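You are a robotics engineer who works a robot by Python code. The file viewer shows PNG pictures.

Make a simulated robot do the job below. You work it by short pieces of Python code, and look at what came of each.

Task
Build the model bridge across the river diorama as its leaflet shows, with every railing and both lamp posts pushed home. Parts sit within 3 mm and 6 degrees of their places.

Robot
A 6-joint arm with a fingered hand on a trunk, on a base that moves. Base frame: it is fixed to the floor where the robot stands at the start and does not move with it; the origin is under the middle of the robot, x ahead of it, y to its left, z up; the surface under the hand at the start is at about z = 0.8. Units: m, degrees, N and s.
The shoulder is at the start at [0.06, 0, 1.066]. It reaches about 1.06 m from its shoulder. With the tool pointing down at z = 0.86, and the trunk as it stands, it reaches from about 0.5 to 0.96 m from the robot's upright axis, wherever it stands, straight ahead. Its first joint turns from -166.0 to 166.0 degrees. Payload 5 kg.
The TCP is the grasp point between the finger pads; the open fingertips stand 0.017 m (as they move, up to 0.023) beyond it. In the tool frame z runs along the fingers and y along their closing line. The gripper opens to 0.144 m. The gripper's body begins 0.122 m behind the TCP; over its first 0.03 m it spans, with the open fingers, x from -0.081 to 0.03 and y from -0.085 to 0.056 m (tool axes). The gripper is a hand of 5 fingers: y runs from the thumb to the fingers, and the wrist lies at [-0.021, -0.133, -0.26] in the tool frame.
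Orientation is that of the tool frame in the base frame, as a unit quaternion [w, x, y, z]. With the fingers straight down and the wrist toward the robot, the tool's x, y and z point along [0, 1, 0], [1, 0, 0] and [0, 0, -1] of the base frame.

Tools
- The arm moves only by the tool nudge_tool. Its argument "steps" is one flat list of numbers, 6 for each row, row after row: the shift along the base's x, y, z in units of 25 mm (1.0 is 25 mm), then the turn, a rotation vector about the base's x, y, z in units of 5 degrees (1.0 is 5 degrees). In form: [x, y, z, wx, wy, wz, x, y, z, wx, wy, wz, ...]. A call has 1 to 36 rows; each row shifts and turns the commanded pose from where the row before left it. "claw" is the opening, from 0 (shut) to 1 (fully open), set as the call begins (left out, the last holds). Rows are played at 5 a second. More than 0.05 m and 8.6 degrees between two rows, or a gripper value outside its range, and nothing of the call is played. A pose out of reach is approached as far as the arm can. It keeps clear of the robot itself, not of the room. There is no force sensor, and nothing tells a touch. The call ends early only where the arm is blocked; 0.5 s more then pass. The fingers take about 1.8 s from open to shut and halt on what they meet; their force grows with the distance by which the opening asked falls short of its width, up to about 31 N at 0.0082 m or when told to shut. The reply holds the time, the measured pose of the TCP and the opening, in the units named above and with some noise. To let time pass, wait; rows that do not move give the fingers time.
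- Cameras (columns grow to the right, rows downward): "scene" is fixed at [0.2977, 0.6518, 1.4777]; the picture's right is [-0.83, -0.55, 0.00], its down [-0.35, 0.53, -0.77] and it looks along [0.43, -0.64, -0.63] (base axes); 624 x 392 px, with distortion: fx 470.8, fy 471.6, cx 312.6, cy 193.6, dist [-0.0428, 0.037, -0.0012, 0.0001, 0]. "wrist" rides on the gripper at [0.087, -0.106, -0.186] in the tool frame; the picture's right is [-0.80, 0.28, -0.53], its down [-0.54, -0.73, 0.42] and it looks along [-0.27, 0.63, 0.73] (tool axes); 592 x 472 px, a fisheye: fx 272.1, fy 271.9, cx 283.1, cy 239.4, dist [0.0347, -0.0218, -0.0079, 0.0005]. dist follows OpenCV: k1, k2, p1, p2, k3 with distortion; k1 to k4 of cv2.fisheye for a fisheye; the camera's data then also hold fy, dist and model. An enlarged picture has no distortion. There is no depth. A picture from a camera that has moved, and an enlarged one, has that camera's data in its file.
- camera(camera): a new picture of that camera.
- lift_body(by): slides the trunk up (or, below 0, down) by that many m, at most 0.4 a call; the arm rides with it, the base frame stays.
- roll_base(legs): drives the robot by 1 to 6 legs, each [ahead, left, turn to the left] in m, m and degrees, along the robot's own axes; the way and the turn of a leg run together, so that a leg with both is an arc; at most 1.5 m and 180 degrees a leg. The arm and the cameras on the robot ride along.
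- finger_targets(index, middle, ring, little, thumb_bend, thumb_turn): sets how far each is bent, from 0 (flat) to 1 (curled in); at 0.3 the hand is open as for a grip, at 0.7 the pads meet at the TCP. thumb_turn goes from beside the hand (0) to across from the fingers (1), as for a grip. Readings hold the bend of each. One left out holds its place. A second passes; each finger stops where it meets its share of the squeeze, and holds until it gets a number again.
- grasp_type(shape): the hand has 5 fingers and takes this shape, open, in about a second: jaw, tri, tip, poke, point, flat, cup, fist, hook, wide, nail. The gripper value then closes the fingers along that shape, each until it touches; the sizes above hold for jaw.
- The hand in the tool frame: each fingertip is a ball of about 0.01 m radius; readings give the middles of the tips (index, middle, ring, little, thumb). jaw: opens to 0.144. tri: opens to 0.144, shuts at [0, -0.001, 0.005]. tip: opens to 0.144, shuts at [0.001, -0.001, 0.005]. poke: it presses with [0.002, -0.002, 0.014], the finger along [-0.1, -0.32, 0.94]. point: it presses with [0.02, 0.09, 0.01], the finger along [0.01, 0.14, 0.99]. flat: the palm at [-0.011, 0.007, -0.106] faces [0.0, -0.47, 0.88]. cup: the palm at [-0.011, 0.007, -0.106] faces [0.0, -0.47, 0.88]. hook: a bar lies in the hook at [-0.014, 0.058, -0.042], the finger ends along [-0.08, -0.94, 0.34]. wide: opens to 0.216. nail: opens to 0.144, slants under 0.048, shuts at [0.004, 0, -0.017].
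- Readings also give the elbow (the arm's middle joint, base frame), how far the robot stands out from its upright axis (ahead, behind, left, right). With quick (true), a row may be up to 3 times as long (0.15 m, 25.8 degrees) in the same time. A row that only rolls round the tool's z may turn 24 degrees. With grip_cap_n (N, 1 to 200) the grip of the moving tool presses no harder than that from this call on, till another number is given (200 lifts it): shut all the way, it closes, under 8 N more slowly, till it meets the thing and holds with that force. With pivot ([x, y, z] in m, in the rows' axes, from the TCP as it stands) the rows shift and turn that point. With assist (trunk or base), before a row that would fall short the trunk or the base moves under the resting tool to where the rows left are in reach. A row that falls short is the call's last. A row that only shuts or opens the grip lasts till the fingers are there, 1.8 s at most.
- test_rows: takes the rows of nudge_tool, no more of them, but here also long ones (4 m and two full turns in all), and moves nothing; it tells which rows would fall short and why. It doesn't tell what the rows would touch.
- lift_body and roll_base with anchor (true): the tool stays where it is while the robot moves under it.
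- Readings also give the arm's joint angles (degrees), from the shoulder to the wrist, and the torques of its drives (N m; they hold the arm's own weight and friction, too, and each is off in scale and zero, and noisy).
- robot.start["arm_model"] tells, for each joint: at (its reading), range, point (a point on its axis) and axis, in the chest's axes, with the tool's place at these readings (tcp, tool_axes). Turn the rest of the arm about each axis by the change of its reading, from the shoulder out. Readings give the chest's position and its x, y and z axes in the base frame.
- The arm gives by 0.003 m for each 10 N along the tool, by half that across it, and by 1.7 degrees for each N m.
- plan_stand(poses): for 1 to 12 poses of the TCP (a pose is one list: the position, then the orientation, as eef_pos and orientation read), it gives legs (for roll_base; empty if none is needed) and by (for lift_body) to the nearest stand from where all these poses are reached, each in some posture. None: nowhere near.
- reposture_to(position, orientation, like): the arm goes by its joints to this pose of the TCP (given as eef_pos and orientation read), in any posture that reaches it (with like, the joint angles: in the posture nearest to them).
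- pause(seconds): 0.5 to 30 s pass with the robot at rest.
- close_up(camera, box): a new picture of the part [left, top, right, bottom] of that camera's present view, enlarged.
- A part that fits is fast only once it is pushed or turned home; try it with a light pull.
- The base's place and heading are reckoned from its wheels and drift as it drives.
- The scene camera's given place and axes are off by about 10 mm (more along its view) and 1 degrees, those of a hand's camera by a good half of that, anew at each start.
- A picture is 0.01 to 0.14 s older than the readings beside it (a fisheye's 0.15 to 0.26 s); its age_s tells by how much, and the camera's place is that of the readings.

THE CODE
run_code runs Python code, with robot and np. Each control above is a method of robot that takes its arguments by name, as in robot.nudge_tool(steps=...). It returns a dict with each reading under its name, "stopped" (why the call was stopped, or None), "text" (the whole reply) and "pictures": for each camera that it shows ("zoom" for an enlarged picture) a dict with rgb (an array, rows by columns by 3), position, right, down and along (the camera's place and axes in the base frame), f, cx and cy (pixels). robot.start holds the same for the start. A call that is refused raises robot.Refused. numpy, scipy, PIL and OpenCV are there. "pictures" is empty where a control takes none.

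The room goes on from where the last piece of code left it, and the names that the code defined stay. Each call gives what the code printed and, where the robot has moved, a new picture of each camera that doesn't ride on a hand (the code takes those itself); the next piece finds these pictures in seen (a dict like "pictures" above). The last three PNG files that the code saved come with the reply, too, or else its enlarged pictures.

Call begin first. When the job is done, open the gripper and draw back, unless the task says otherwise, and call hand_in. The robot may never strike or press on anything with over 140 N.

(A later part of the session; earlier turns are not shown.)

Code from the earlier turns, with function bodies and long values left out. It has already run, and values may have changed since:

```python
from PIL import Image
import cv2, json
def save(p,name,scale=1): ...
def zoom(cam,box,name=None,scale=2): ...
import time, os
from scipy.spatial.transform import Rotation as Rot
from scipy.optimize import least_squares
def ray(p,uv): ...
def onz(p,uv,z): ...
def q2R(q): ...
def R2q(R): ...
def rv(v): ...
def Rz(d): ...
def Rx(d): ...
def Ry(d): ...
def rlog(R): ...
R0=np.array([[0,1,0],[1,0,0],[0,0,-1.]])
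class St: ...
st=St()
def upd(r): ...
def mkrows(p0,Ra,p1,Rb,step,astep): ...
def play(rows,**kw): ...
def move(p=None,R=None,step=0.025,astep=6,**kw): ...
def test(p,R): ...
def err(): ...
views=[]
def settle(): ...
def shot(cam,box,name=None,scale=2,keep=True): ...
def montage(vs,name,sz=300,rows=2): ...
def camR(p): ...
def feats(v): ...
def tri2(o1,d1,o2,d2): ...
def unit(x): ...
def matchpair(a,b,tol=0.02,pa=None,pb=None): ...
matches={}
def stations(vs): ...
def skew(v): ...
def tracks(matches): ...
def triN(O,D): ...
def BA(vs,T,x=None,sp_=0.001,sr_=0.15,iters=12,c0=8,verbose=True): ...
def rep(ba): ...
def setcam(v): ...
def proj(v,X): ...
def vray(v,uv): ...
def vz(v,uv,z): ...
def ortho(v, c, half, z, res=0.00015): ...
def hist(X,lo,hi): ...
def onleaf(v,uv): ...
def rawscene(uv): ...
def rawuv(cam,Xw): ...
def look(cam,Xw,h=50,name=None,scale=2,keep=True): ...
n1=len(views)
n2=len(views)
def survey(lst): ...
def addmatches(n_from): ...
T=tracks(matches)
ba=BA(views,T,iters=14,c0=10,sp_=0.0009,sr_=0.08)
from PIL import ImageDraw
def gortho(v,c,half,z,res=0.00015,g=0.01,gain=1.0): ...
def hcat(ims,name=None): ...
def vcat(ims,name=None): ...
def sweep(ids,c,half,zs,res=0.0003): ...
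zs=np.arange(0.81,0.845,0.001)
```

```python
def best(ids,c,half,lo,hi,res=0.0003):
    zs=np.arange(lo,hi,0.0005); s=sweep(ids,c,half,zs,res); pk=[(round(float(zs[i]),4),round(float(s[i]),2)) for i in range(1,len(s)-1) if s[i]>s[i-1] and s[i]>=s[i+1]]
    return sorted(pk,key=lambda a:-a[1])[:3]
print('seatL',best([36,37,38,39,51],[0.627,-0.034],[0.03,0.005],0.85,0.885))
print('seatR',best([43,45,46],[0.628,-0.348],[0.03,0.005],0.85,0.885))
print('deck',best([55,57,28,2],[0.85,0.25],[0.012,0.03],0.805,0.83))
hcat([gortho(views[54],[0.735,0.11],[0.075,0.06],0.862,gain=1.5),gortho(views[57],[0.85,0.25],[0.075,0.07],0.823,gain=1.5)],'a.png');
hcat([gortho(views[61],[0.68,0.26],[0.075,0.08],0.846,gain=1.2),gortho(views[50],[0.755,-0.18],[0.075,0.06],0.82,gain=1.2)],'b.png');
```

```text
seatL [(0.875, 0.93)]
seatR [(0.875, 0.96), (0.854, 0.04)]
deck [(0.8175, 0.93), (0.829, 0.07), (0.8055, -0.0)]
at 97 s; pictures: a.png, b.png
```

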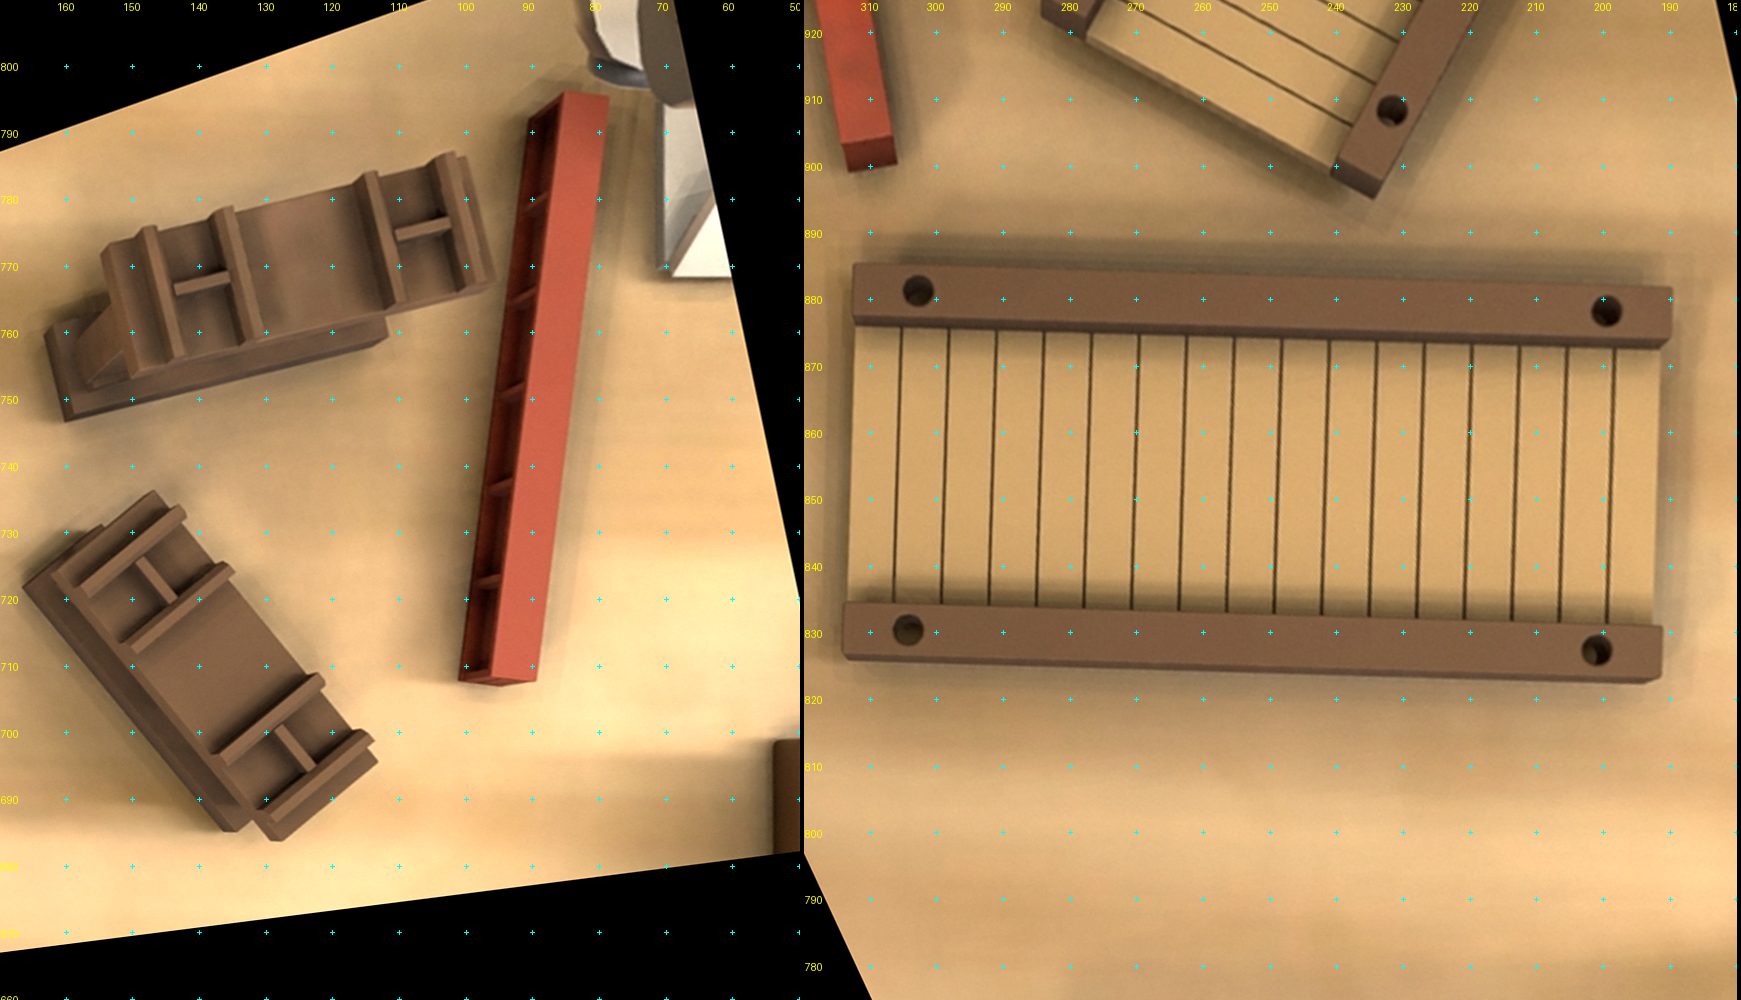

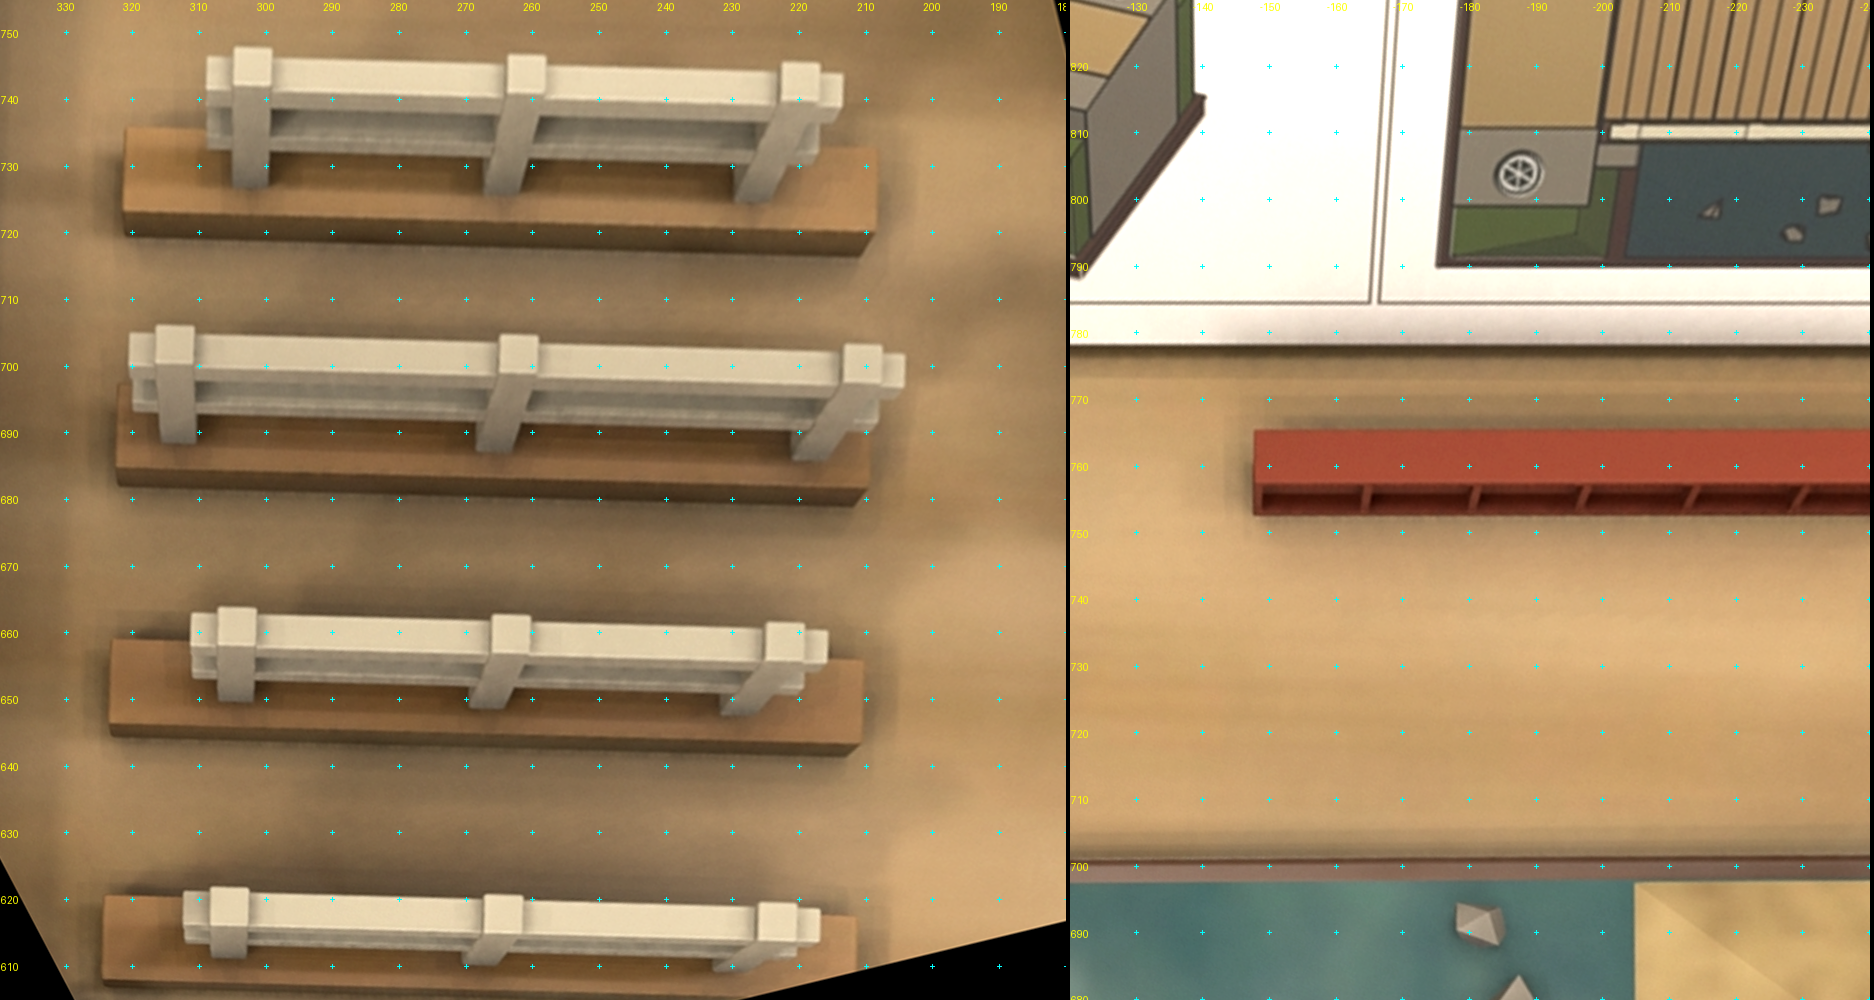

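```python
def B(x0,x1,y0,y1,z0,z1): return [min(x0,x1),min(y0,y1),min(z0,z1),max(x0,x1),max(y0,y1),max(z0,z1)]
def Bc(cx,cy,wx,wy,z0,z1): return B(cx-wx/2,cx+wx/2,cy-wy/2,cy+wy/2,z0,z1)
def m_girder(d): return [Bc(0,0,d['w'],d['L'],0,d['h'])]
def m_dio(d):
    o=[]
    for s in (1,-1):
        o.append(B(-d['aw']/2,d['aw']/2,s*d['ay'],s*d['ay2'],d['az']-14,d['az']))
        o.append(B(-d['sw']/2,d['sw']/2,s*d['sy'],s*d['ay'],d['sz']-22,d['sz']))
        for x in (d['g']+d['r'],d['g']-d['r'],-d['g']+d['r'],-d['g']-d['r']): o.append(B(x-d['rw']/2,x+d['rw']/2,s*d['ry'],s*d['ay'],d['sz'],d['rz']))
        z=d['k1'] if s>0 else d['k2']; y=s*d['ky']
        for t in (1,-1):
            o.append(B(-d['kox']/2,d['kox']/2,y+t*d['kiy']/2,y+t*d['koy']/2,z-d['kh'],z))
            o.append(B(t*d['kix']/2,t*d['kox']/2,y-d['kiy']/2,y+d['kiy']/2,z-d['kh'],z))
    o.append(Bc(0,0,d['bw'],d['bl'],d['b0'],d['b1']))
    return o
EDG=[]
for ax in range(3):
    a,b=[i for i in range(3) if i!=ax]
    for sa in (0,1):
        for sb in (0,1): EDG.append((ax,a,b,sa,sb))
def samples(bx,step=2.0):
    I=[];U=[];AX=[];N1=[];N2=[]
    for k,b_ in enumerate(bx):
        for ax,a,b,sa,sb in EDG:
            L=b_[3+ax]-b_[ax]; n=max(1,int(L/step))
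            for t in (np.arange(n)+.5)/n:
                u=np.zeros(3); u[ax]=t; u[a]=sa; u[b]=sb; I.append(k); U.append(u); AX.append(ax)
                n1=np.zeros(3); n1[a]=2*sa-1; n2=np.zeros(3); n2[b]=2*sb-1; N1.append(n1); N2.append(n2)
    I=np.array(I);U=np.array(U);AX=np.array(AX);N1=np.array(N1);N2=np.array(N2)
    P=spts(bx,I,U)
    def inside(Q): return ((Q[:,None]>bx[None,:,:3])&(Q[:,None]<bx[None,:,3:])).all(2).any(1)
    e=0.15; q1=inside(P+e*(N1-N2)); q2=inside(P+e*(N2-N1)); q3=inside(P+e*(N1+N2))
    keep=~q3&(q1==q2)| (q3&(q1^q2))
    return I[keep],U[keep],AX[keep]
def spts(bx,I,U): return bx[I,:3]*(1-U)+bx[I,3:]*U
def occl(P,c,bx,shr=0.05):
    D=c-P; D=np.where(abs(D)<1e-9,1e-9,D)
    t0=(bx[None,:,:3]+shr-P[:,None])/D[:,None]; t1=(bx[None,:,3:]-shr-P[:,None])/D[:,None]
    tn=np.minimum(t0,t1).max(2); tf=np.maximum(t0,t1).min(2)
    return ((tn<tf)&(tf>0)).any(1)
class Obj:
    def __init__(s,fn,d,p,yaw=0,name=''): s.fn=fn; s.d=dict(d); s.p=np.array(p,float); s.R=Rz(yaw); s.name=name
    def bx(s): return np.array(s.fn(s.d),float)
    def w(s,P): return np.asarray(P,float)/1000@s.R.T+s.p
    def copy(s):
        o=Obj(s.fn,s.d,s.p,0,s.name); o.R=s.R.copy(); return o
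    def ypr(s): return Rot.from_matrix(s.R).as_euler('ZYX',degrees=True)
    def __repr__(s): return '%s p=%s yaw,ry,rx=%s'%(s.name,np.round(s.p*1000,2),np.round(s.ypr(),2))
def handcaps(v):
    t=v['tips']; C=[]
    base=[[0.012,0.04,-0.05],[-0.013,0.04,-0.05]]
    for i in (0,1):
        if t[i][2]>-0.03:
            k=np.array([t[i][0],t[i][1]*0.6+0.030,-0.045]); C+= [(t[i],k,0.0125),(k,np.array([t[i][0],0.035,-0.12]),0.014)]
    k=np.array([0,t[4][1]*0.75-0.022,-0.025]); k2=np.array([0,t[4][1]*0.4-0.045,-0.075])
    C+=[(t[4],k,0.0135),(k,k2,0.016),(k2,np.array([0,-0.05,-0.13]),0.026),(np.array([-0.025,-0.01,-0.13]),np.array([-0.02,-0.13,-0.26]),0.055),(np.array([-0.035,0.02,-0.07]),np.array([-0.035,0.0,-0.11]),0.03)]
    return [(v['eef']+v['eR']@a,v['eef']+v['eR']@b,r) for a,b,r in C]
def handocc(v,Pw):
    D=unit(Pw-v['o']); dist=np.linalg.norm(Pw-v['o'],axis=1); out=np.zeros(len(Pw),bool)
    for a,b,r in handcaps(v):
        for t in np.linspace(0,1,8):
            c=a+(b-a)*t-v['o']; s=D@c; out|=((c@c-s*s)<r*r)&(s<dist)&(s>0)
    return out
def visible(ob,v,I,U,others=()):
    bx=ob.bx(); P=spts(bx,I,U); c=(v['o']-ob.p)@ob.R*1000
    ok=~occl(P,c,bx); Pw=ob.w(P)
    for o in others: ok&=~occl((Pw-o.p)@o.R*1000,(v['o']-o.p)@o.R*1000,o.bx(),0.3)
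    uv=proj(v,Pw); H,W=v['rgb'].shape[:2]
    ok&=(uv[:,0]>4)&(uv[:,0]<W-5)&(uv[:,1]>4)&(uv[:,1]<H-5)&((Pw-v['o'])@v['R'][:,2]>0)
    return ok&~handocc(v,Pw)
def fimg(v):
    if 'fi' not in v: v['fi']=cv2.GaussianBlur(np.sqrt(v['rgb'].astype(np.float32)+4)*16,(0,0),0.6)
    return v['fi']
def fit(ob,vs,dof='xyzw',dims=(),rngs=(3,2,1.2,0.8,0.6,0.5),others=(),step=2.0,verbose=True,sel=None,thr=2.0,prior=None):
    p00,R00=ob.p.copy(),ob.R.copy()
    for rng in rngs:
        bx=ob.bx(); I,U,AX=samples(bx,step)
        if sel is not None: k=sel(spts(bx,I,U),I,AX); I,U,AX=I[k],U[k],AX[k]
        obs=[]
        for v in vs:
            ok=visible(ob,v,I,U,others)
            if ok.sum()<2: continue
            i,u,ax=I[ok],U[ok],AX[ok]; P=spts(bx,i,u); Pw=ob.w(P); uv=proj(v,Pw); tg=proj(v,ob.w(P+np.eye(3)[ax]))-uv
            sc=v['f']/((Pw.mean(0)-v['o'])@v['R'][:,2])/1000
            good=np.linalg.norm(tg,axis=1)>0.25*sc; tg=unit(tg); n=np.c_[-tg[:,1],tg[:,0]]
            R_=max(rng*sc,1.5); s=np.arange(-np.ceil(R_)-1,np.ceil(R_)+1.01,0.5)
            prof=0
            for a in (-0.5*sc,0,0.5*sc):
                Q=(uv[:,None]+n[:,None]*s[None,:,None]+tg[:,None]*a).astype(np.float32)
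                prof=prof+cv2.remap(fimg(v),Q[...,0],Q[...,1],cv2.INTER_LINEAR,borderMode=cv2.BORDER_REPLICATE)/3
            g=np.linalg.norm(prof[:,2:]-prof[:,:-2],axis=2); s=s[1:-1]
            pk=np.zeros_like(g); pk[:,1:-1]=(g[:,1:-1]>=g[:,:-2])&(g[:,1:-1]>g[:,2:])
            sco=np.minimum(g,25)**0.7*pk*np.exp(-0.5*(s/(0.6*R_))**2); j=sco.argmax(1); r_=np.arange(len(j)); j=np.clip(j,1,len(s)-2)
            a,b,c_=g[r_,j-1],g[r_,j],g[r_,j+1]; off=s[j]+0.5*np.clip(0.5*(a-c_)/(a-2*b+c_-1e-9),-1,1)
            good&=(b>thr)&(sco.max(1)>0)
            if good.sum(): obs.append((v,i[good],u[good],(uv+n*off[:,None])[good],n[good],sc,np.minimum(b[good]/10,1)**0.5,ok.sum()))
        if not obs: print('no edges'); return None
        p0,Ra,d0=ob.p.copy(),ob.R.copy(),dict(ob.d); cen=(bx[:,:3].min(0)+bx[:,3:].max(0))/2000 if ('u' in dof or 'v' in dof) else np.zeros(3)
        def setx(x):
            q=dict(zip(dof,x)); Q=rv(np.radians([q.get('u',0),q.get('v',0),q.get('w',0)]))
            ob.R=Q@Ra; ob.p=p0+Ra@cen-ob.R@cen+np.array([q.get(k,0) for k in 'xyz'])/1000
            for k,val in zip(dims,x[len(dof):]): ob.d[k]=d0[k]+val
        def res(x,raw=False):
            setx(x); b2=ob.bx()
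            r=[((proj(v,ob.w(spts(b2,i,u)))-t)*n).sum(1)*(1/sc if raw else w/np.sqrt(sc*3)) for v,i,u,t,n,sc,w,_ in obs]
            if raw: return r
            return np.concatenate(r+[x*0.03])
        sol=least_squares(res,np.zeros(len(dof)+len(dims)),loss='cauchy',f_scale=max(0.12,rng/4),diff_step=None,max_nfev=15); setx(sol.x)
    rr=res(sol.x,True); ob.q=[(int((abs(r)<0.3).sum()),int(o[7])) for r,o in zip(rr,obs)]
    Jm=sol.jac; ob.sd=np.sqrt(np.diag(np.linalg.inv(Jm.T@Jm)))*0.3
    if verbose: print(ob,{k:round(float(ob.d[k]),2) for k in dims},'med %.2f'%np.median(abs(np.concatenate(rr))),ob.q if len(ob.q)<7 else np.sum(ob.q,0),'sd',np.round(ob.sd[:len(dof)],2))
    return ob
def overlay(v,obs,scale=2,crop=True,gain=1.3,pad=25,size=None,pts=None):
    a=np.clip(v['rgb']*gain,0,255).astype(np.uint8); UV=[]
    for ob in obs:
        bx=ob.bx(); I,U,AX=samples(bx,1.0); ok=visible(ob,v,I,U,[o for o in obs if o is not ob]); UV.append(proj(v,ob.w(spts(bx,I[ok],U[ok]))))
    H,W=a.shape[:2]; x0=y0=0; x1,y1=W,H; A=np.concatenate(UV) if UV else []
    if crop and len(A): x0,y0=np.maximum(A.min(0)-pad,0).astype(int); x1,y1=np.minimum(A.max(0)+pad,[W,H]).astype(int)
    if size: scale=size/max(x1-x0,y1-y0)
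    im=Image.fromarray(a[y0:y1,x0:x1]).resize((int((x1-x0)*scale),int((y1-y0)*scale)),Image.BICUBIC); d=ImageDraw.Draw(im)
    sx,sy=im.width/(x1-x0),im.height/(y1-y0)
    cols=[(0,255,0),(0,255,255),(255,0,255),(255,255,0)]
    for k,uv in enumerate(UV):
        for u,w in uv:
            u=(u-x0+.5)*sx-.5; w=(w-y0+.5)*sy-.5; d.rectangle([u-.3,w-.3,u+.7,w+.7],fill=cols[k%4])
    if pts is not None:
        for u,w in proj(v,np.array(pts)):
            u=(u-x0+.5)*sx-.5; w=(w-y0+.5)*sy-.5; d.line([u-5,w,u+5,w],fill=(255,0,0)); d.line([u,w-5,u,w+5],fill=(255,0,0))
    return im
def seeing(Pw,minres=1.6,vs=None):
    out=[]
    for i,v in enumerate(views if vs is None else vs):
        uv=proj(v,Pw)[0]; H,W=v['rgb'].shape[:2]; dz=(np.array(Pw)-v['o'])@v['R'][:,2]
        if dz>0 and 10<uv[0]<W-10 and 10<uv[1]<H-10 and v['f']/dz/1000>minres and not handocc(v,np.array([Pw]))[0]: out.append(i)
    return out
dio=Obj(m_dio,dict(aw=104,ay=165,ay2=211.5,az=79,sw=76,sy=152,sz=63,g=17,r=6,rw=2,ry=153,rz=67,k1=18,k2=31.5,ky=62,kox=65,koy=25,kix=57,kiy=17,kh=7,bw=146,bl=428,b0=0,b1=8),[0.6275,-0.191,0.808],0.33,'dio')
dv=[views[i] for i in [12,13,5,7,19,21,23,25,36,37,38,39,40,42,43,45,46,51]]
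t0=time.time()
fit(dio,dv,'xyw',list(dio.d),rngs=(2,1.2,0.8,0.6,0.5),step=3,sel=lambda P,I,A:~((I%10==0)&(I<20)&(P[:,2]<72))&~((I%10==1)&(P[:,2]<50))); print(time.time()-t0)
hcat([overlay(views[39],[dio],size=800),overlay(views[45],[dio],size=800)],'a.png'); overlay(views[13],[dio],size=1400).save('b.png')
```

```text
dio p=[ 627.45 -190.81  808.  ] yaw,ry,rx=[0.32 0.   0.  ] {'aw': 103.82, 'ay': 165.01, 'ay2': 211.16, 'az': 79.7, 'sw': 75.9, 'sy': 151.3, 'sz': 61.33, 'g': 17.0, 'r': 6.14, 'rw': 1.65, 'ry': 152.03, 'rz': 66.79, 'k1': 18.18, 'k2': 31.74, 'ky': 62.03, 'kox': 64.79, 'koy': 24.78, 'kix': 56.69, 'kiy': 18.55, 'kh': 8.02, 'bw': 147.99, 'bl': 425.6, 'b0': -1.1, 'b1': 10.28} med 0.11 [6744 9413] sd [0.01 0.01 0.  ]
4.878589868545532
at 97 s; pictures: a.png, b.png
```

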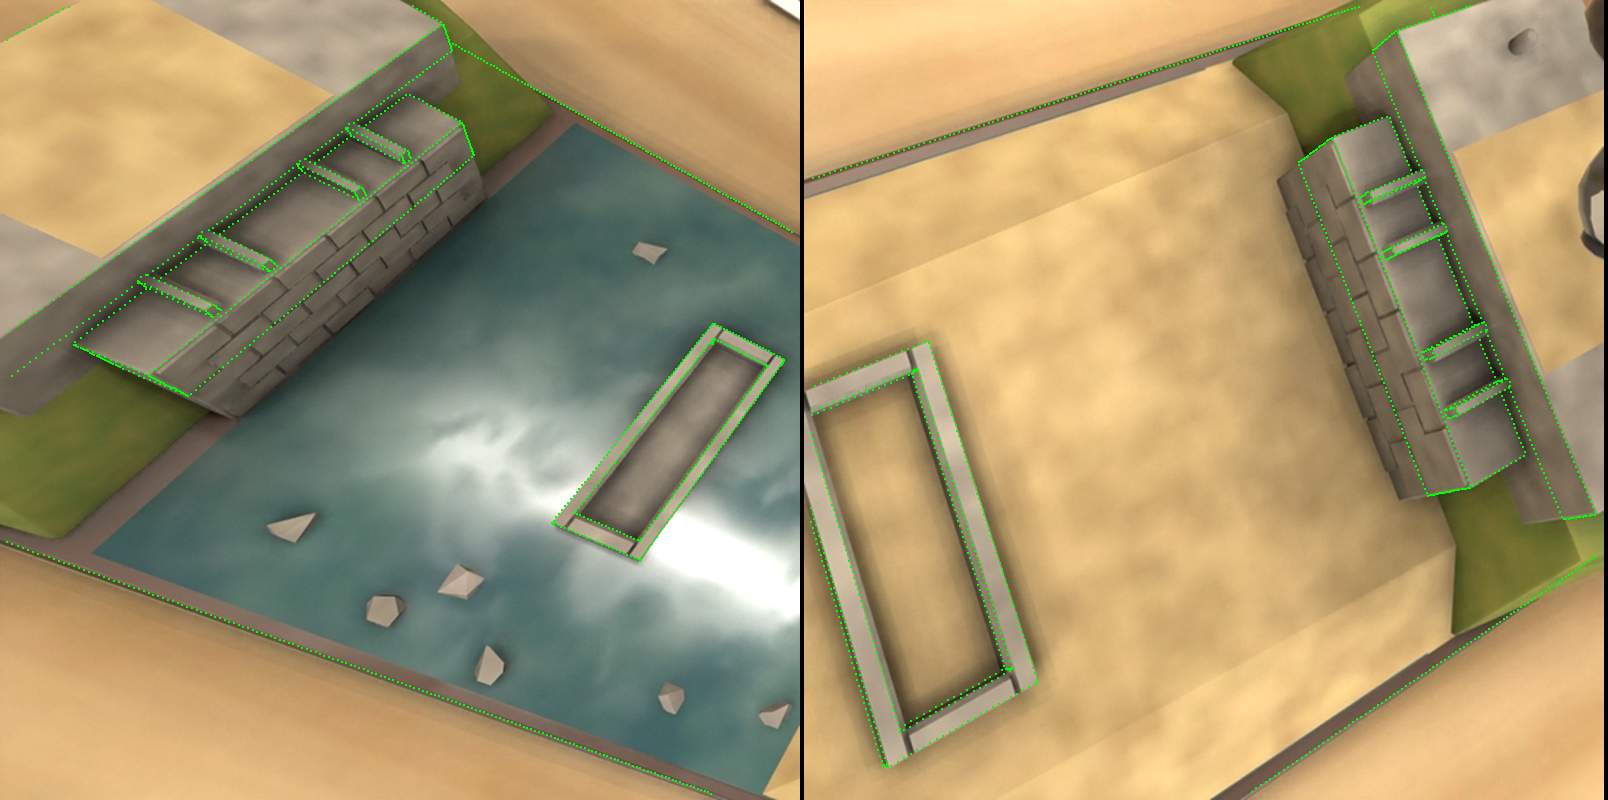

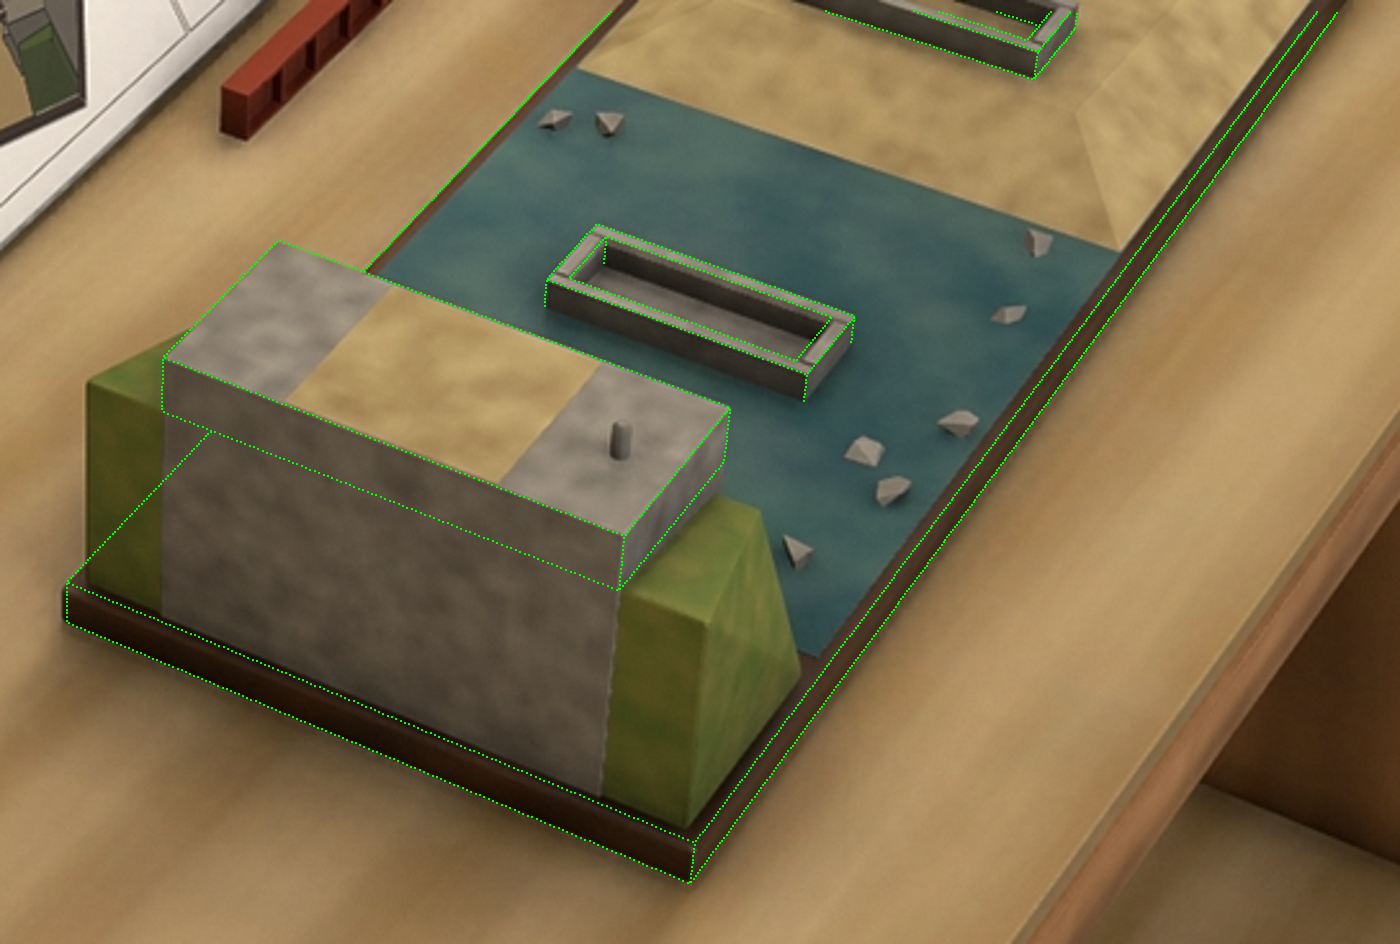

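```python
ZT=0.807
def redinit(v,near,z=0.816):
    a=v['rgb'].astype(float); m=(a[...,0]>2.0*a[...,1])&(a[...,0]>45)
    vv,uu=np.nonzero(m); D=np.c_[(uu-v['cx'])/v['f'],(vv-v['cy'])/v['f'],np.ones(len(uu))]@v['R'].T
    P=v['o']+D*((z-v['o'][2])/D[:,2:]); P=P[np.linalg.norm(P[:,:2]-near,axis=1)<0.075][:,:2]
    for k in range(3):
        c=P.mean(0); e=np.linalg.svd(P-c,full_matrices=False)[2]; P=P[abs((P-c)@e[1])<0.012]
    s=(P-c)@e[0]; lo,hi=np.percentile(s,[0.3,99.7]); c=c+e[0]*(lo+hi)/2
    yaw=(np.degrees(np.arctan2(e[0][1],e[0][0]))-90+90)%180-90
    return c,yaw,(hi-lo)*1000
G={}
for n,vi,near in [('g1',50,[0.76,-0.197]),('g2',48,[0.755,-0.335]),('g3',54,[0.755,0.07]),('g4',58,[0.955,0.318]),('g6',49,[0.87,-0.395]),('g5',15,[1.0,-0.01])]:
    c,yaw,L=redinit(views[vi],near); print(n,c,yaw,L)
    g=Obj(m_girder,dict(w=8,L=L,h=12),[*c,ZT],yaw,n); G[n]=g
    ids=seeing(g.p+[0,0,0.012]); print(ids)
    if n=='g5': continue
    fit(g,[views[i] for i in ids],'xyzw',['w','L','h'],rngs=(5,3,2,1.2,0.8,0.5))
hcat([overlay(views[vi],[G[n]],size=450) for n,vi in [('g1',50),('g2',48),('g3',54),('g4',58)]],'a.png')
hcat([overlay(views[vi],[G[n]],size=600,pad=80) for n,vi in [('g6',49),('g5',15),('g5',26)]],'b.png');
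```

```text
g1 [ 0.7607 -0.1984] -0.018659482924022086 100.16632022641217
[50]
g1 p=[ 761.38 -197.74  807.26] yaw,ry,rx=[0.04 0.   0.  ] {'w': 8.16, 'L': 100.41, 'h': 13.18} med 0.02 [(180, 180)] sd [3.39 1.31 9.   0.05]
g2 [ 0.749  -0.3469] -0.20214545640337178 121.34692494341284
[18, 25, 48, 49]
g2 p=[ 749.05 -346.4   808.26] yaw,ry,rx=[-0.36  0.    0.  ] {'w': 8.1, 'L': 121.13, 'h': 13.17} med 0.05 [(200, 210), (65, 65), (200, 200), (146, 146)] sd [0.1  0.11 0.28 0.03]
g3 [0.7612 0.0681] 82.42938489797498 101.77667616001304
[4, 14, 22, 26, 36, 38, 52, 54]
g3 p=[760.48  69.19 808.23] yaw,ry,rx=[82.83  0.    0.  ] {'w': 7.95, 'L': 99.94, 'h': 13.4} med 0.08 [1146 1273] sd [0.08 0.02 0.07 0.03]
g4 [0.9541 0.3196] -79.92949026313784 105.01919759170532
[15, 28, 58]
g4 p=[953.91 319.44 807.87] yaw,ry,rx=[-79.98   0.     0.  ] {'w': 7.85, 'L': 100.21, 'h': 13.5} med 0.06 [(167, 175), (145, 177), (178, 178)] sd [0.14 0.03 0.11 0.04]
g6 [ 0.8543 -0.4107] 83.5084996270223 107.51709467717721
[49]
g6 p=[ 855.74 -410.93  806.3 ] yaw,ry,rx=[84.41  0.    0.  ] {'w': 8.08, 'L': 100.85, 'h': 13.15} med 0.04 [(173, 180)] sd [5.2  2.2  7.98 0.06]
g5 [1.0071 0.018 ] 1.9494123761240019 32.365831933435366
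[]
at 97 s; pictures: a.png, b.png
```

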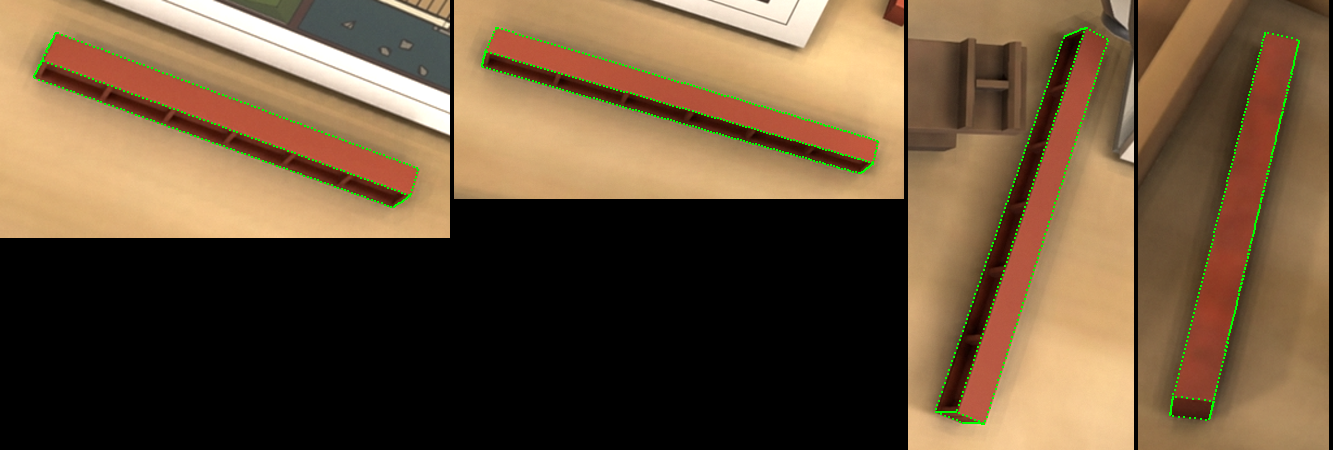

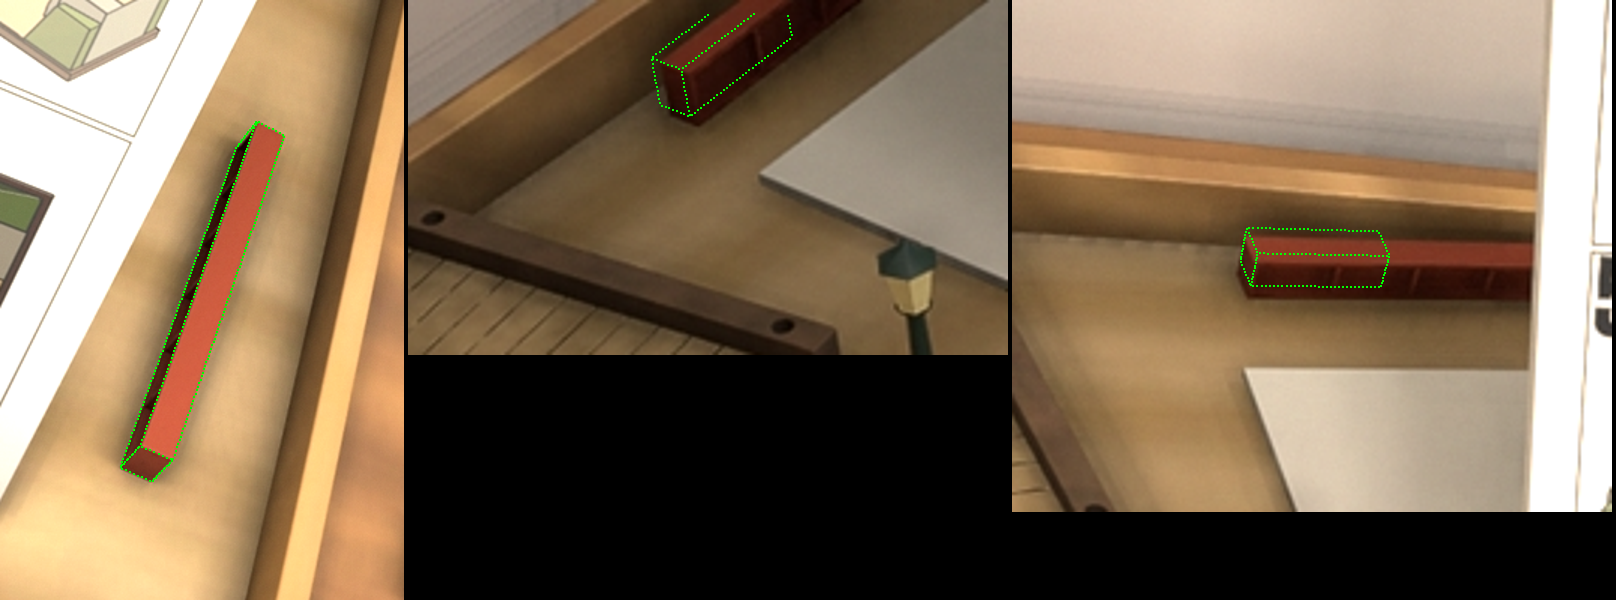

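```python
ZT=0.808
def m_tres(d):
    H=d['H']; o=[Bc(0,0,d['fx'],d['fy'],0,d['fh']),Bc(0,0,d['cx'],d['cy'],H-d['ch'],H)]
    for x in (d['g']+d['r'],d['g']-d['r'],-d['g']+d['r'],-d['g']-d['r']): o.append(Bc(x,0,d['rw'],d['cy'],H,H+d['rh']))
    for s in (1,-1):
        o.append(Bc(s*d['g'],0,2*d['r'],d['dw'],H,H+d['dh']))
        o.append(Bc(s*d['px'],0,d['pw'],d['py'],d['fh'],H-d['ch']))
    return o
def m_deck(d):
    o=[Bc(0,0,d['W']-2*d['kw'],d['L'],d['z0'],d['z1'])]
    for s in (1,-1): o.append(Bc(s*(d['W']-d['kw'])/2,0,d['kw'],d['L'],d['k0'],d['k1']))
    return o
def m_rail(d):
    o=[Bc(0,y,d['pw'],d['pw'],0,d['H']) for y in (-d['S']/2,0,d['S']/2)]
    o+=[Bc(0,0,d['rw'],d['S']+d['ex'],d['a0'],d['a1']),Bc(0,0,d['rw'],d['S']+d['ex'],d['b0'],d['b1'])]
    return o
print('tA ribs',best([54,52,22,4,28],[0.770,0.125],[0.008,0.022],0.84,0.88)); print('tB ribs',best([54,52,22,28,29],[0.71,0.138],[0.012,0.012],0.83,0.88))
print('rail',best([60,61,29,2],[0.66,0.263],[0.004,0.008],0.83,0.86))
td=dict(H=51,fx=55,fy=16,fh=7,cx=58,cy=20,ch=6,g=17,r=6.1,rw=1.7,rh=5,dw=1.5,dh=4,px=21,pw=7,py=8)
tA=Obj(m_tres,td,[0.770,0.1255,ZT],-75,'tA')
c_=vz(views[54],proj(views[54],[0.710,0.1375,0.862])[0],0.850)
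tB=Obj(m_tres,dict(td,H=37.5),[*c_[:2],ZT],37,'tB')
for t in (tA,tB):
    ids=seeing(t.p+[0,0,0.04],1.5); vs=[views[i] for i in ids]
    fit(t,vs,'xyw',['H'],rngs=(4,3,2,1.2),others=[o for o in (tA,tB) if o is not t],verbose=False)
    fit(t,vs,'xyw',list(td),rngs=(2,1.5,1.2,0.8,0.5),others=[o for o in (tA,tB) if o is not t])
hcat([overlay(views[i],[tA,tB],size=600) for i in (54,14,22)],'a.png')
dd=dict(W=59,L=123,kw=8.5,z0=5,z1=9.5,k0=5,k1=15)
d1=Obj(m_deck,dd,[0.8545,0.2515,ZT],-1.7,'d1'); ids=seeing(d1.p+[0,0,0.012],1.5)
fit(d1,[views[i] for i in ids],'xyw',list(dd),rngs=(3,2,1.5,1.2,0.8,0.5))
hcat([overlay(views[i],[d1],size=800) for i in (55,15)],'b.png')
rd=dict(pw=5.6,H=30,S=82,ex=13,rw=4.5,a0=22.5,a1=28,b0=10,b1=15)
r1=Obj(m_rail,rd,[0.7445,0.261,ZT+0.008],-1.6,'r1'); ids=seeing(r1.p+[0,0,0.02],1.5)
fit(r1,[views[i] for i in ids],'xyzw',list(rd),rngs=(3,2,1.5,1.2,0.8,0.5))
hcat([overlay(views[i],[r1],size=600) for i in (61,16,ids[0])],'c.png');
```

```text
code18:26: RuntimeWarning: invalid value encountered in divide
  I=[cv2.GaussianBlur(a,(0,0),0.8)-cv2.GaussianBlur(a,(0,0),3) for a in I]; I=[(a-a.mean())/a.std() for a in I]
tA ribs []
tB ribs [(0.8565, 0.06), (0.8645, 0.04), (0.862, 0.02)]
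rail [(0.846, 0.85), (0.8335, 0.11)]
tA p=[771.25 123.71 808.  ] yaw,ry,rx=[-76.16   0.     0.  ] {'H': 50.95, 'fx': 55.81, 'fy': 15.76, 'fh': 8.54, 'cx': 55.83, 'cy': 19.92, 'ch': 5.51, 'g': 17.0, 'r': 6.1, 'rw': 1.68, 'rh': 5.2, 'dw': 1.82, 'dh': 4.07, 'px': 21.94, 'pw': 6.71, 'py': 7.59} med 0.13 [3525 4685] sd [0.02 0.01 0.05]
tB p=[711.33 132.65 808.  ] yaw,ry,rx=[39.55  0.    0.  ] {'H': 37.57, 'fx': 55.89, 'fy': 15.64, 'fh': 8.67, 'cx': 55.9, 'cy': 19.88, 'ch': 5.62, 'g': 17.0, 'r': 6.11, 'rw': 1.64, 'rh': 5.16, 'dw': 1.77, 'dh': 4.04, 'px': 22.04, 'pw': 6.63, 'py': 7.6} med 0.12 [3441 4452] sd [0.01 0.01 0.04]
d1 p=[854.25 252.03 808.  ] yaw,ry,rx=[-1.65  0.    0.  ] {'W': 58.53, 'L': 122.77, 'kw': 7.82, 'z0': 5.0, 'z1': 9.55, 'k0': 0.92, 'k1': 15.64} med 0.06 [(331, 348), (417, 436), (422, 438), (361, 440), (225, 234)] sd [0.03 0.03 0.02]
r1 p=[743.61 261.12 817.03] yaw,ry,rx=[-1.63  0.    0.  ] {'pw': 5.77, 'H': 29.46, 'S': 82.15, 'ex': 13.78, 'rw': 5.14, 'a0': 23.0, 'a1': 27.47, 'b0': 10.89, 'b1': 15.69} med 0.06 [(296, 341), (330, 374), (305, 328), (290, 324), (314, 332)] sd [0.04 0.03 0.37 0.03]
at 97 s; pictures: a.png, b.png, c.png
```

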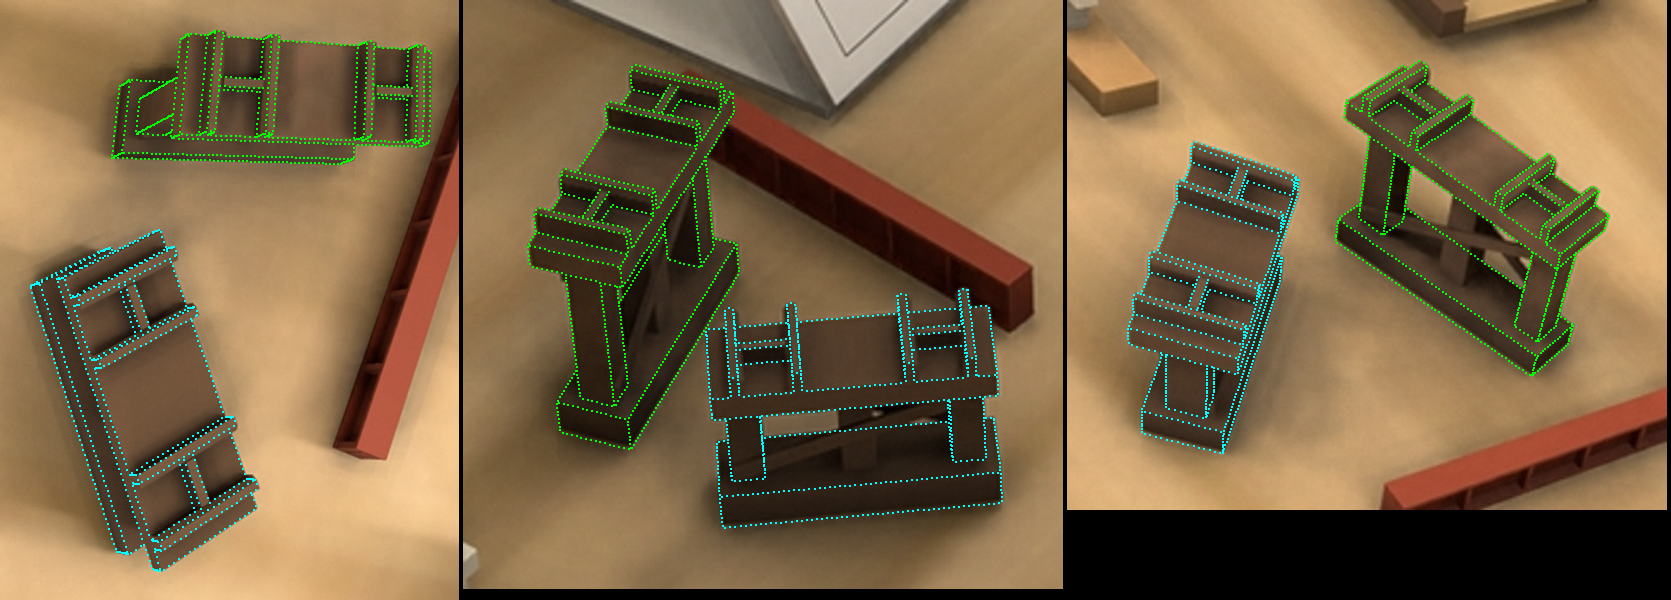

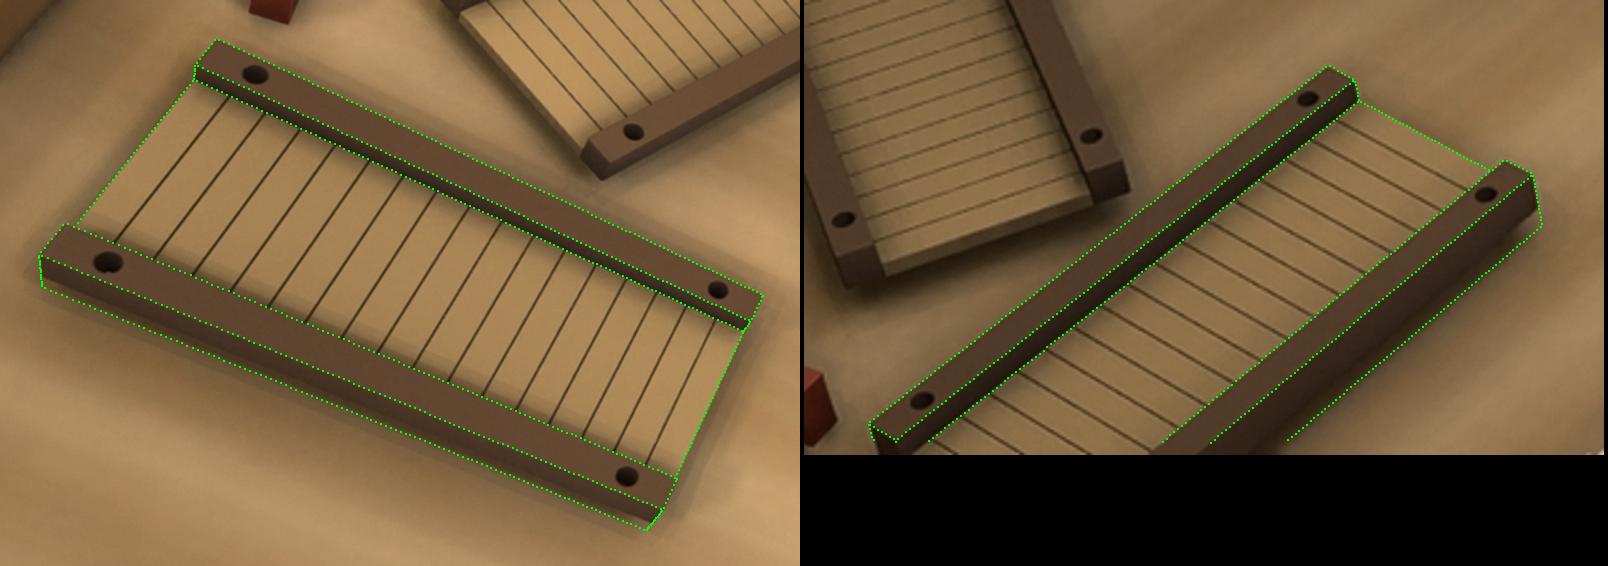

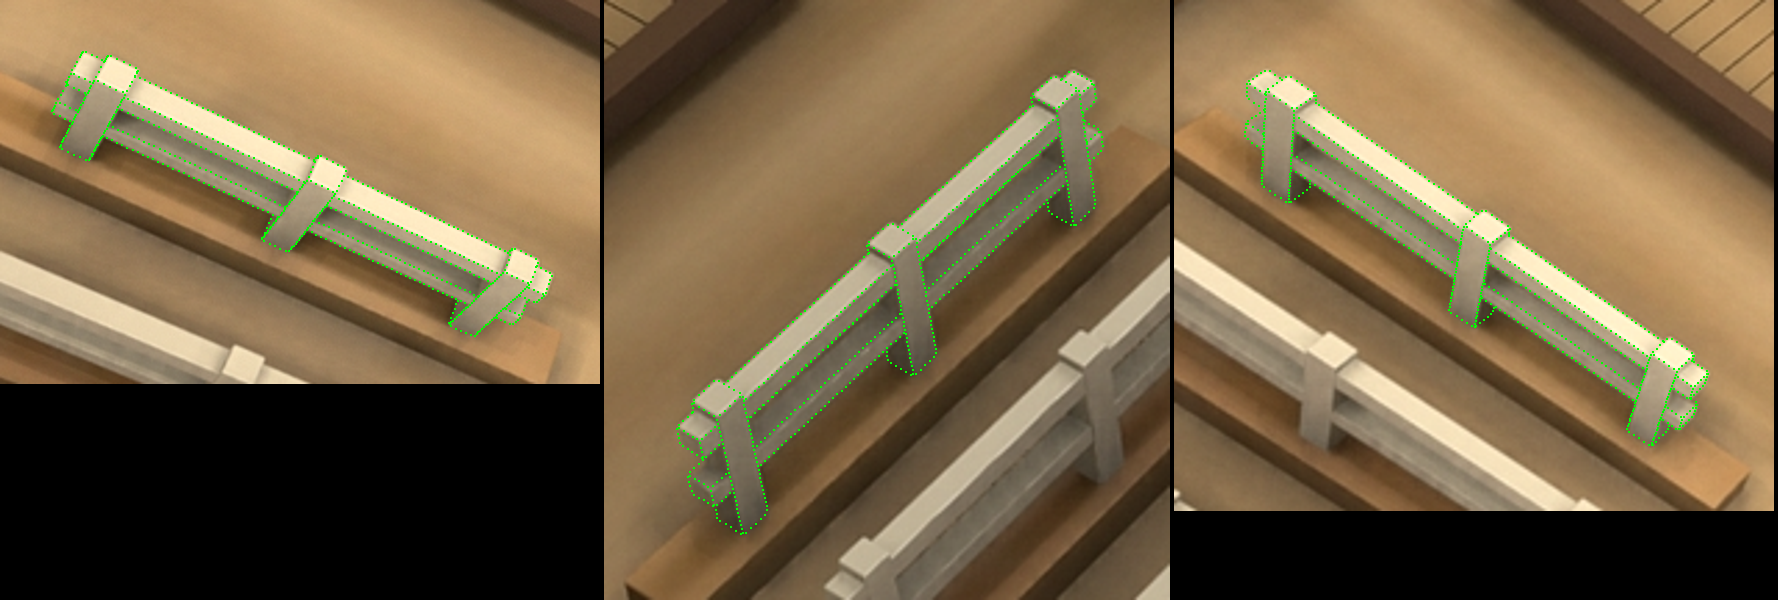

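```python
st.off=np.zeros(3)
def goto(p,R=None,step=0.025,astep=6,n=2,tol=0.0003,verbose=False,**kw):
    # p,R are meant in the readings; the commanded pose is trimmed till the readings agree
    R=st.tR if R is None else R; p=np.array(p,float); st.tp=p.copy(); st.tR=R.copy()
    r=move(p+st.off,R,step,astep,**kw)
    if r.get('stopped'): return r
    for i in range(n):
        upd(robot.pause(seconds=0.5)); e=p-st.p
        if verbose: print('e',np.round(e*1000,2),np.round(np.degrees(rlog(R@st.R.T)),2))
        if np.abs(e).max()<tol: break
        if np.abs(e).max()>0.005: print('large error',e); break
        st.off=st.off+e; move(p+st.off,R)
    return st.r
st.tR=st.cR.copy(); st.tp=st.cp.copy(); st.off=st.cp-st.p
def testpath(lst):
    rows=[]; p,R=st.cp,st.cR
    for P_,R_ in lst: rows+=mkrows(p,R,P_,R_,0.1,20); p,R=np.array(P_),R_
    return robot.test_rows(steps=[float(x) for row in rows for x in row])['text']
print(testpath([([0.771,0.124,0.95],Rz(14)@R0),([0.771,0.124,0.86],Rz(14)@R0),([0.771,0.124,0.97],Rz(14)@R0),([0.627,-0.129,0.97],Rz(90)@R0),([0.627,-0.129,0.87],Rz(90)@R0),([0.627,-0.253,0.87],Rz(90)@R0)]))
print(testpath([([0.627,-0.129,0.97],Rz(-90)@R0),([0.627,-0.129,0.87],Rz(-90)@R0),([0.627,-0.253,0.87],Rz(-90)@R0)]))
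goto([0.771,0.124,0.93],Rz(13.84)@R0,n=4,tol=0.0001,verbose=True,claw=0.26)
for dp in [[0.001,0,0],[0,0.001,0],[0,0,-0.001],[-0.0005,0,0],[0,-0.0005,0]]:
    p0=st.p.copy(); move(st.cp+dp); a=st.p-p0; settle(); print(dp,a*1000,(st.p-p0)*1000)
print(st.w,st.tips)
```

```text
every row is in reach
fingertips at the last pose, as now bent (base frame): [[0.614, -0.241, 0.866], [0.638, -0.24, 0.866], [0.661, -0.264, 0.949], [0.678, -0.266, 0.958], [0.626, -0.27, 0.867]]
every row is in reach
fingertips at the last pose, as now bent (base frame): [[0.638, -0.268, 0.866], [0.614, -0.269, 0.866], [0.591, -0.245, 0.949], [0.574, -0.243, 0.958], [0.626, -0.239, 0.867]]
e [ 1.7  2.2 -1.4] [ 0.02 -0.16  0.03]
e [1.5 0.4 2.5] [ 0.02 -0.16  0.03]
e [-0.6 -2.6 -1.4] [ 0.02 -0.16  0.03]
e [-1.1  1.8  0. ] [ 0.02 -0.16  0.03]
[0.001, 0, 0] [ 0.7  0.6 -2.1] [ 0.7  0.5 -2.2]
[0, 0.001, 0] [0. 0. 0.] [0. 0. 0.]
[0, 0, -0.001] [ 0.  -0.9 -0.6] [-0.1 -0.9 -0.4]
[-0.0005, 0, 0] [0. 0. 0.] [ 0.   0.  -0.1]
[0, -0.0005, 0] [0. 0. 0.] [0.  0.  0.1]
0.0373 [[ 0.0119  0.0289  0.0057]
 [-0.0116  0.0292  0.0048]
 [-0.0354 -0.0101 -0.0781]
 [-0.0516 -0.0126 -0.0865]
 [-0.0006 -0.0294  0.0038]]
at 109 s; pictures: scene
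```

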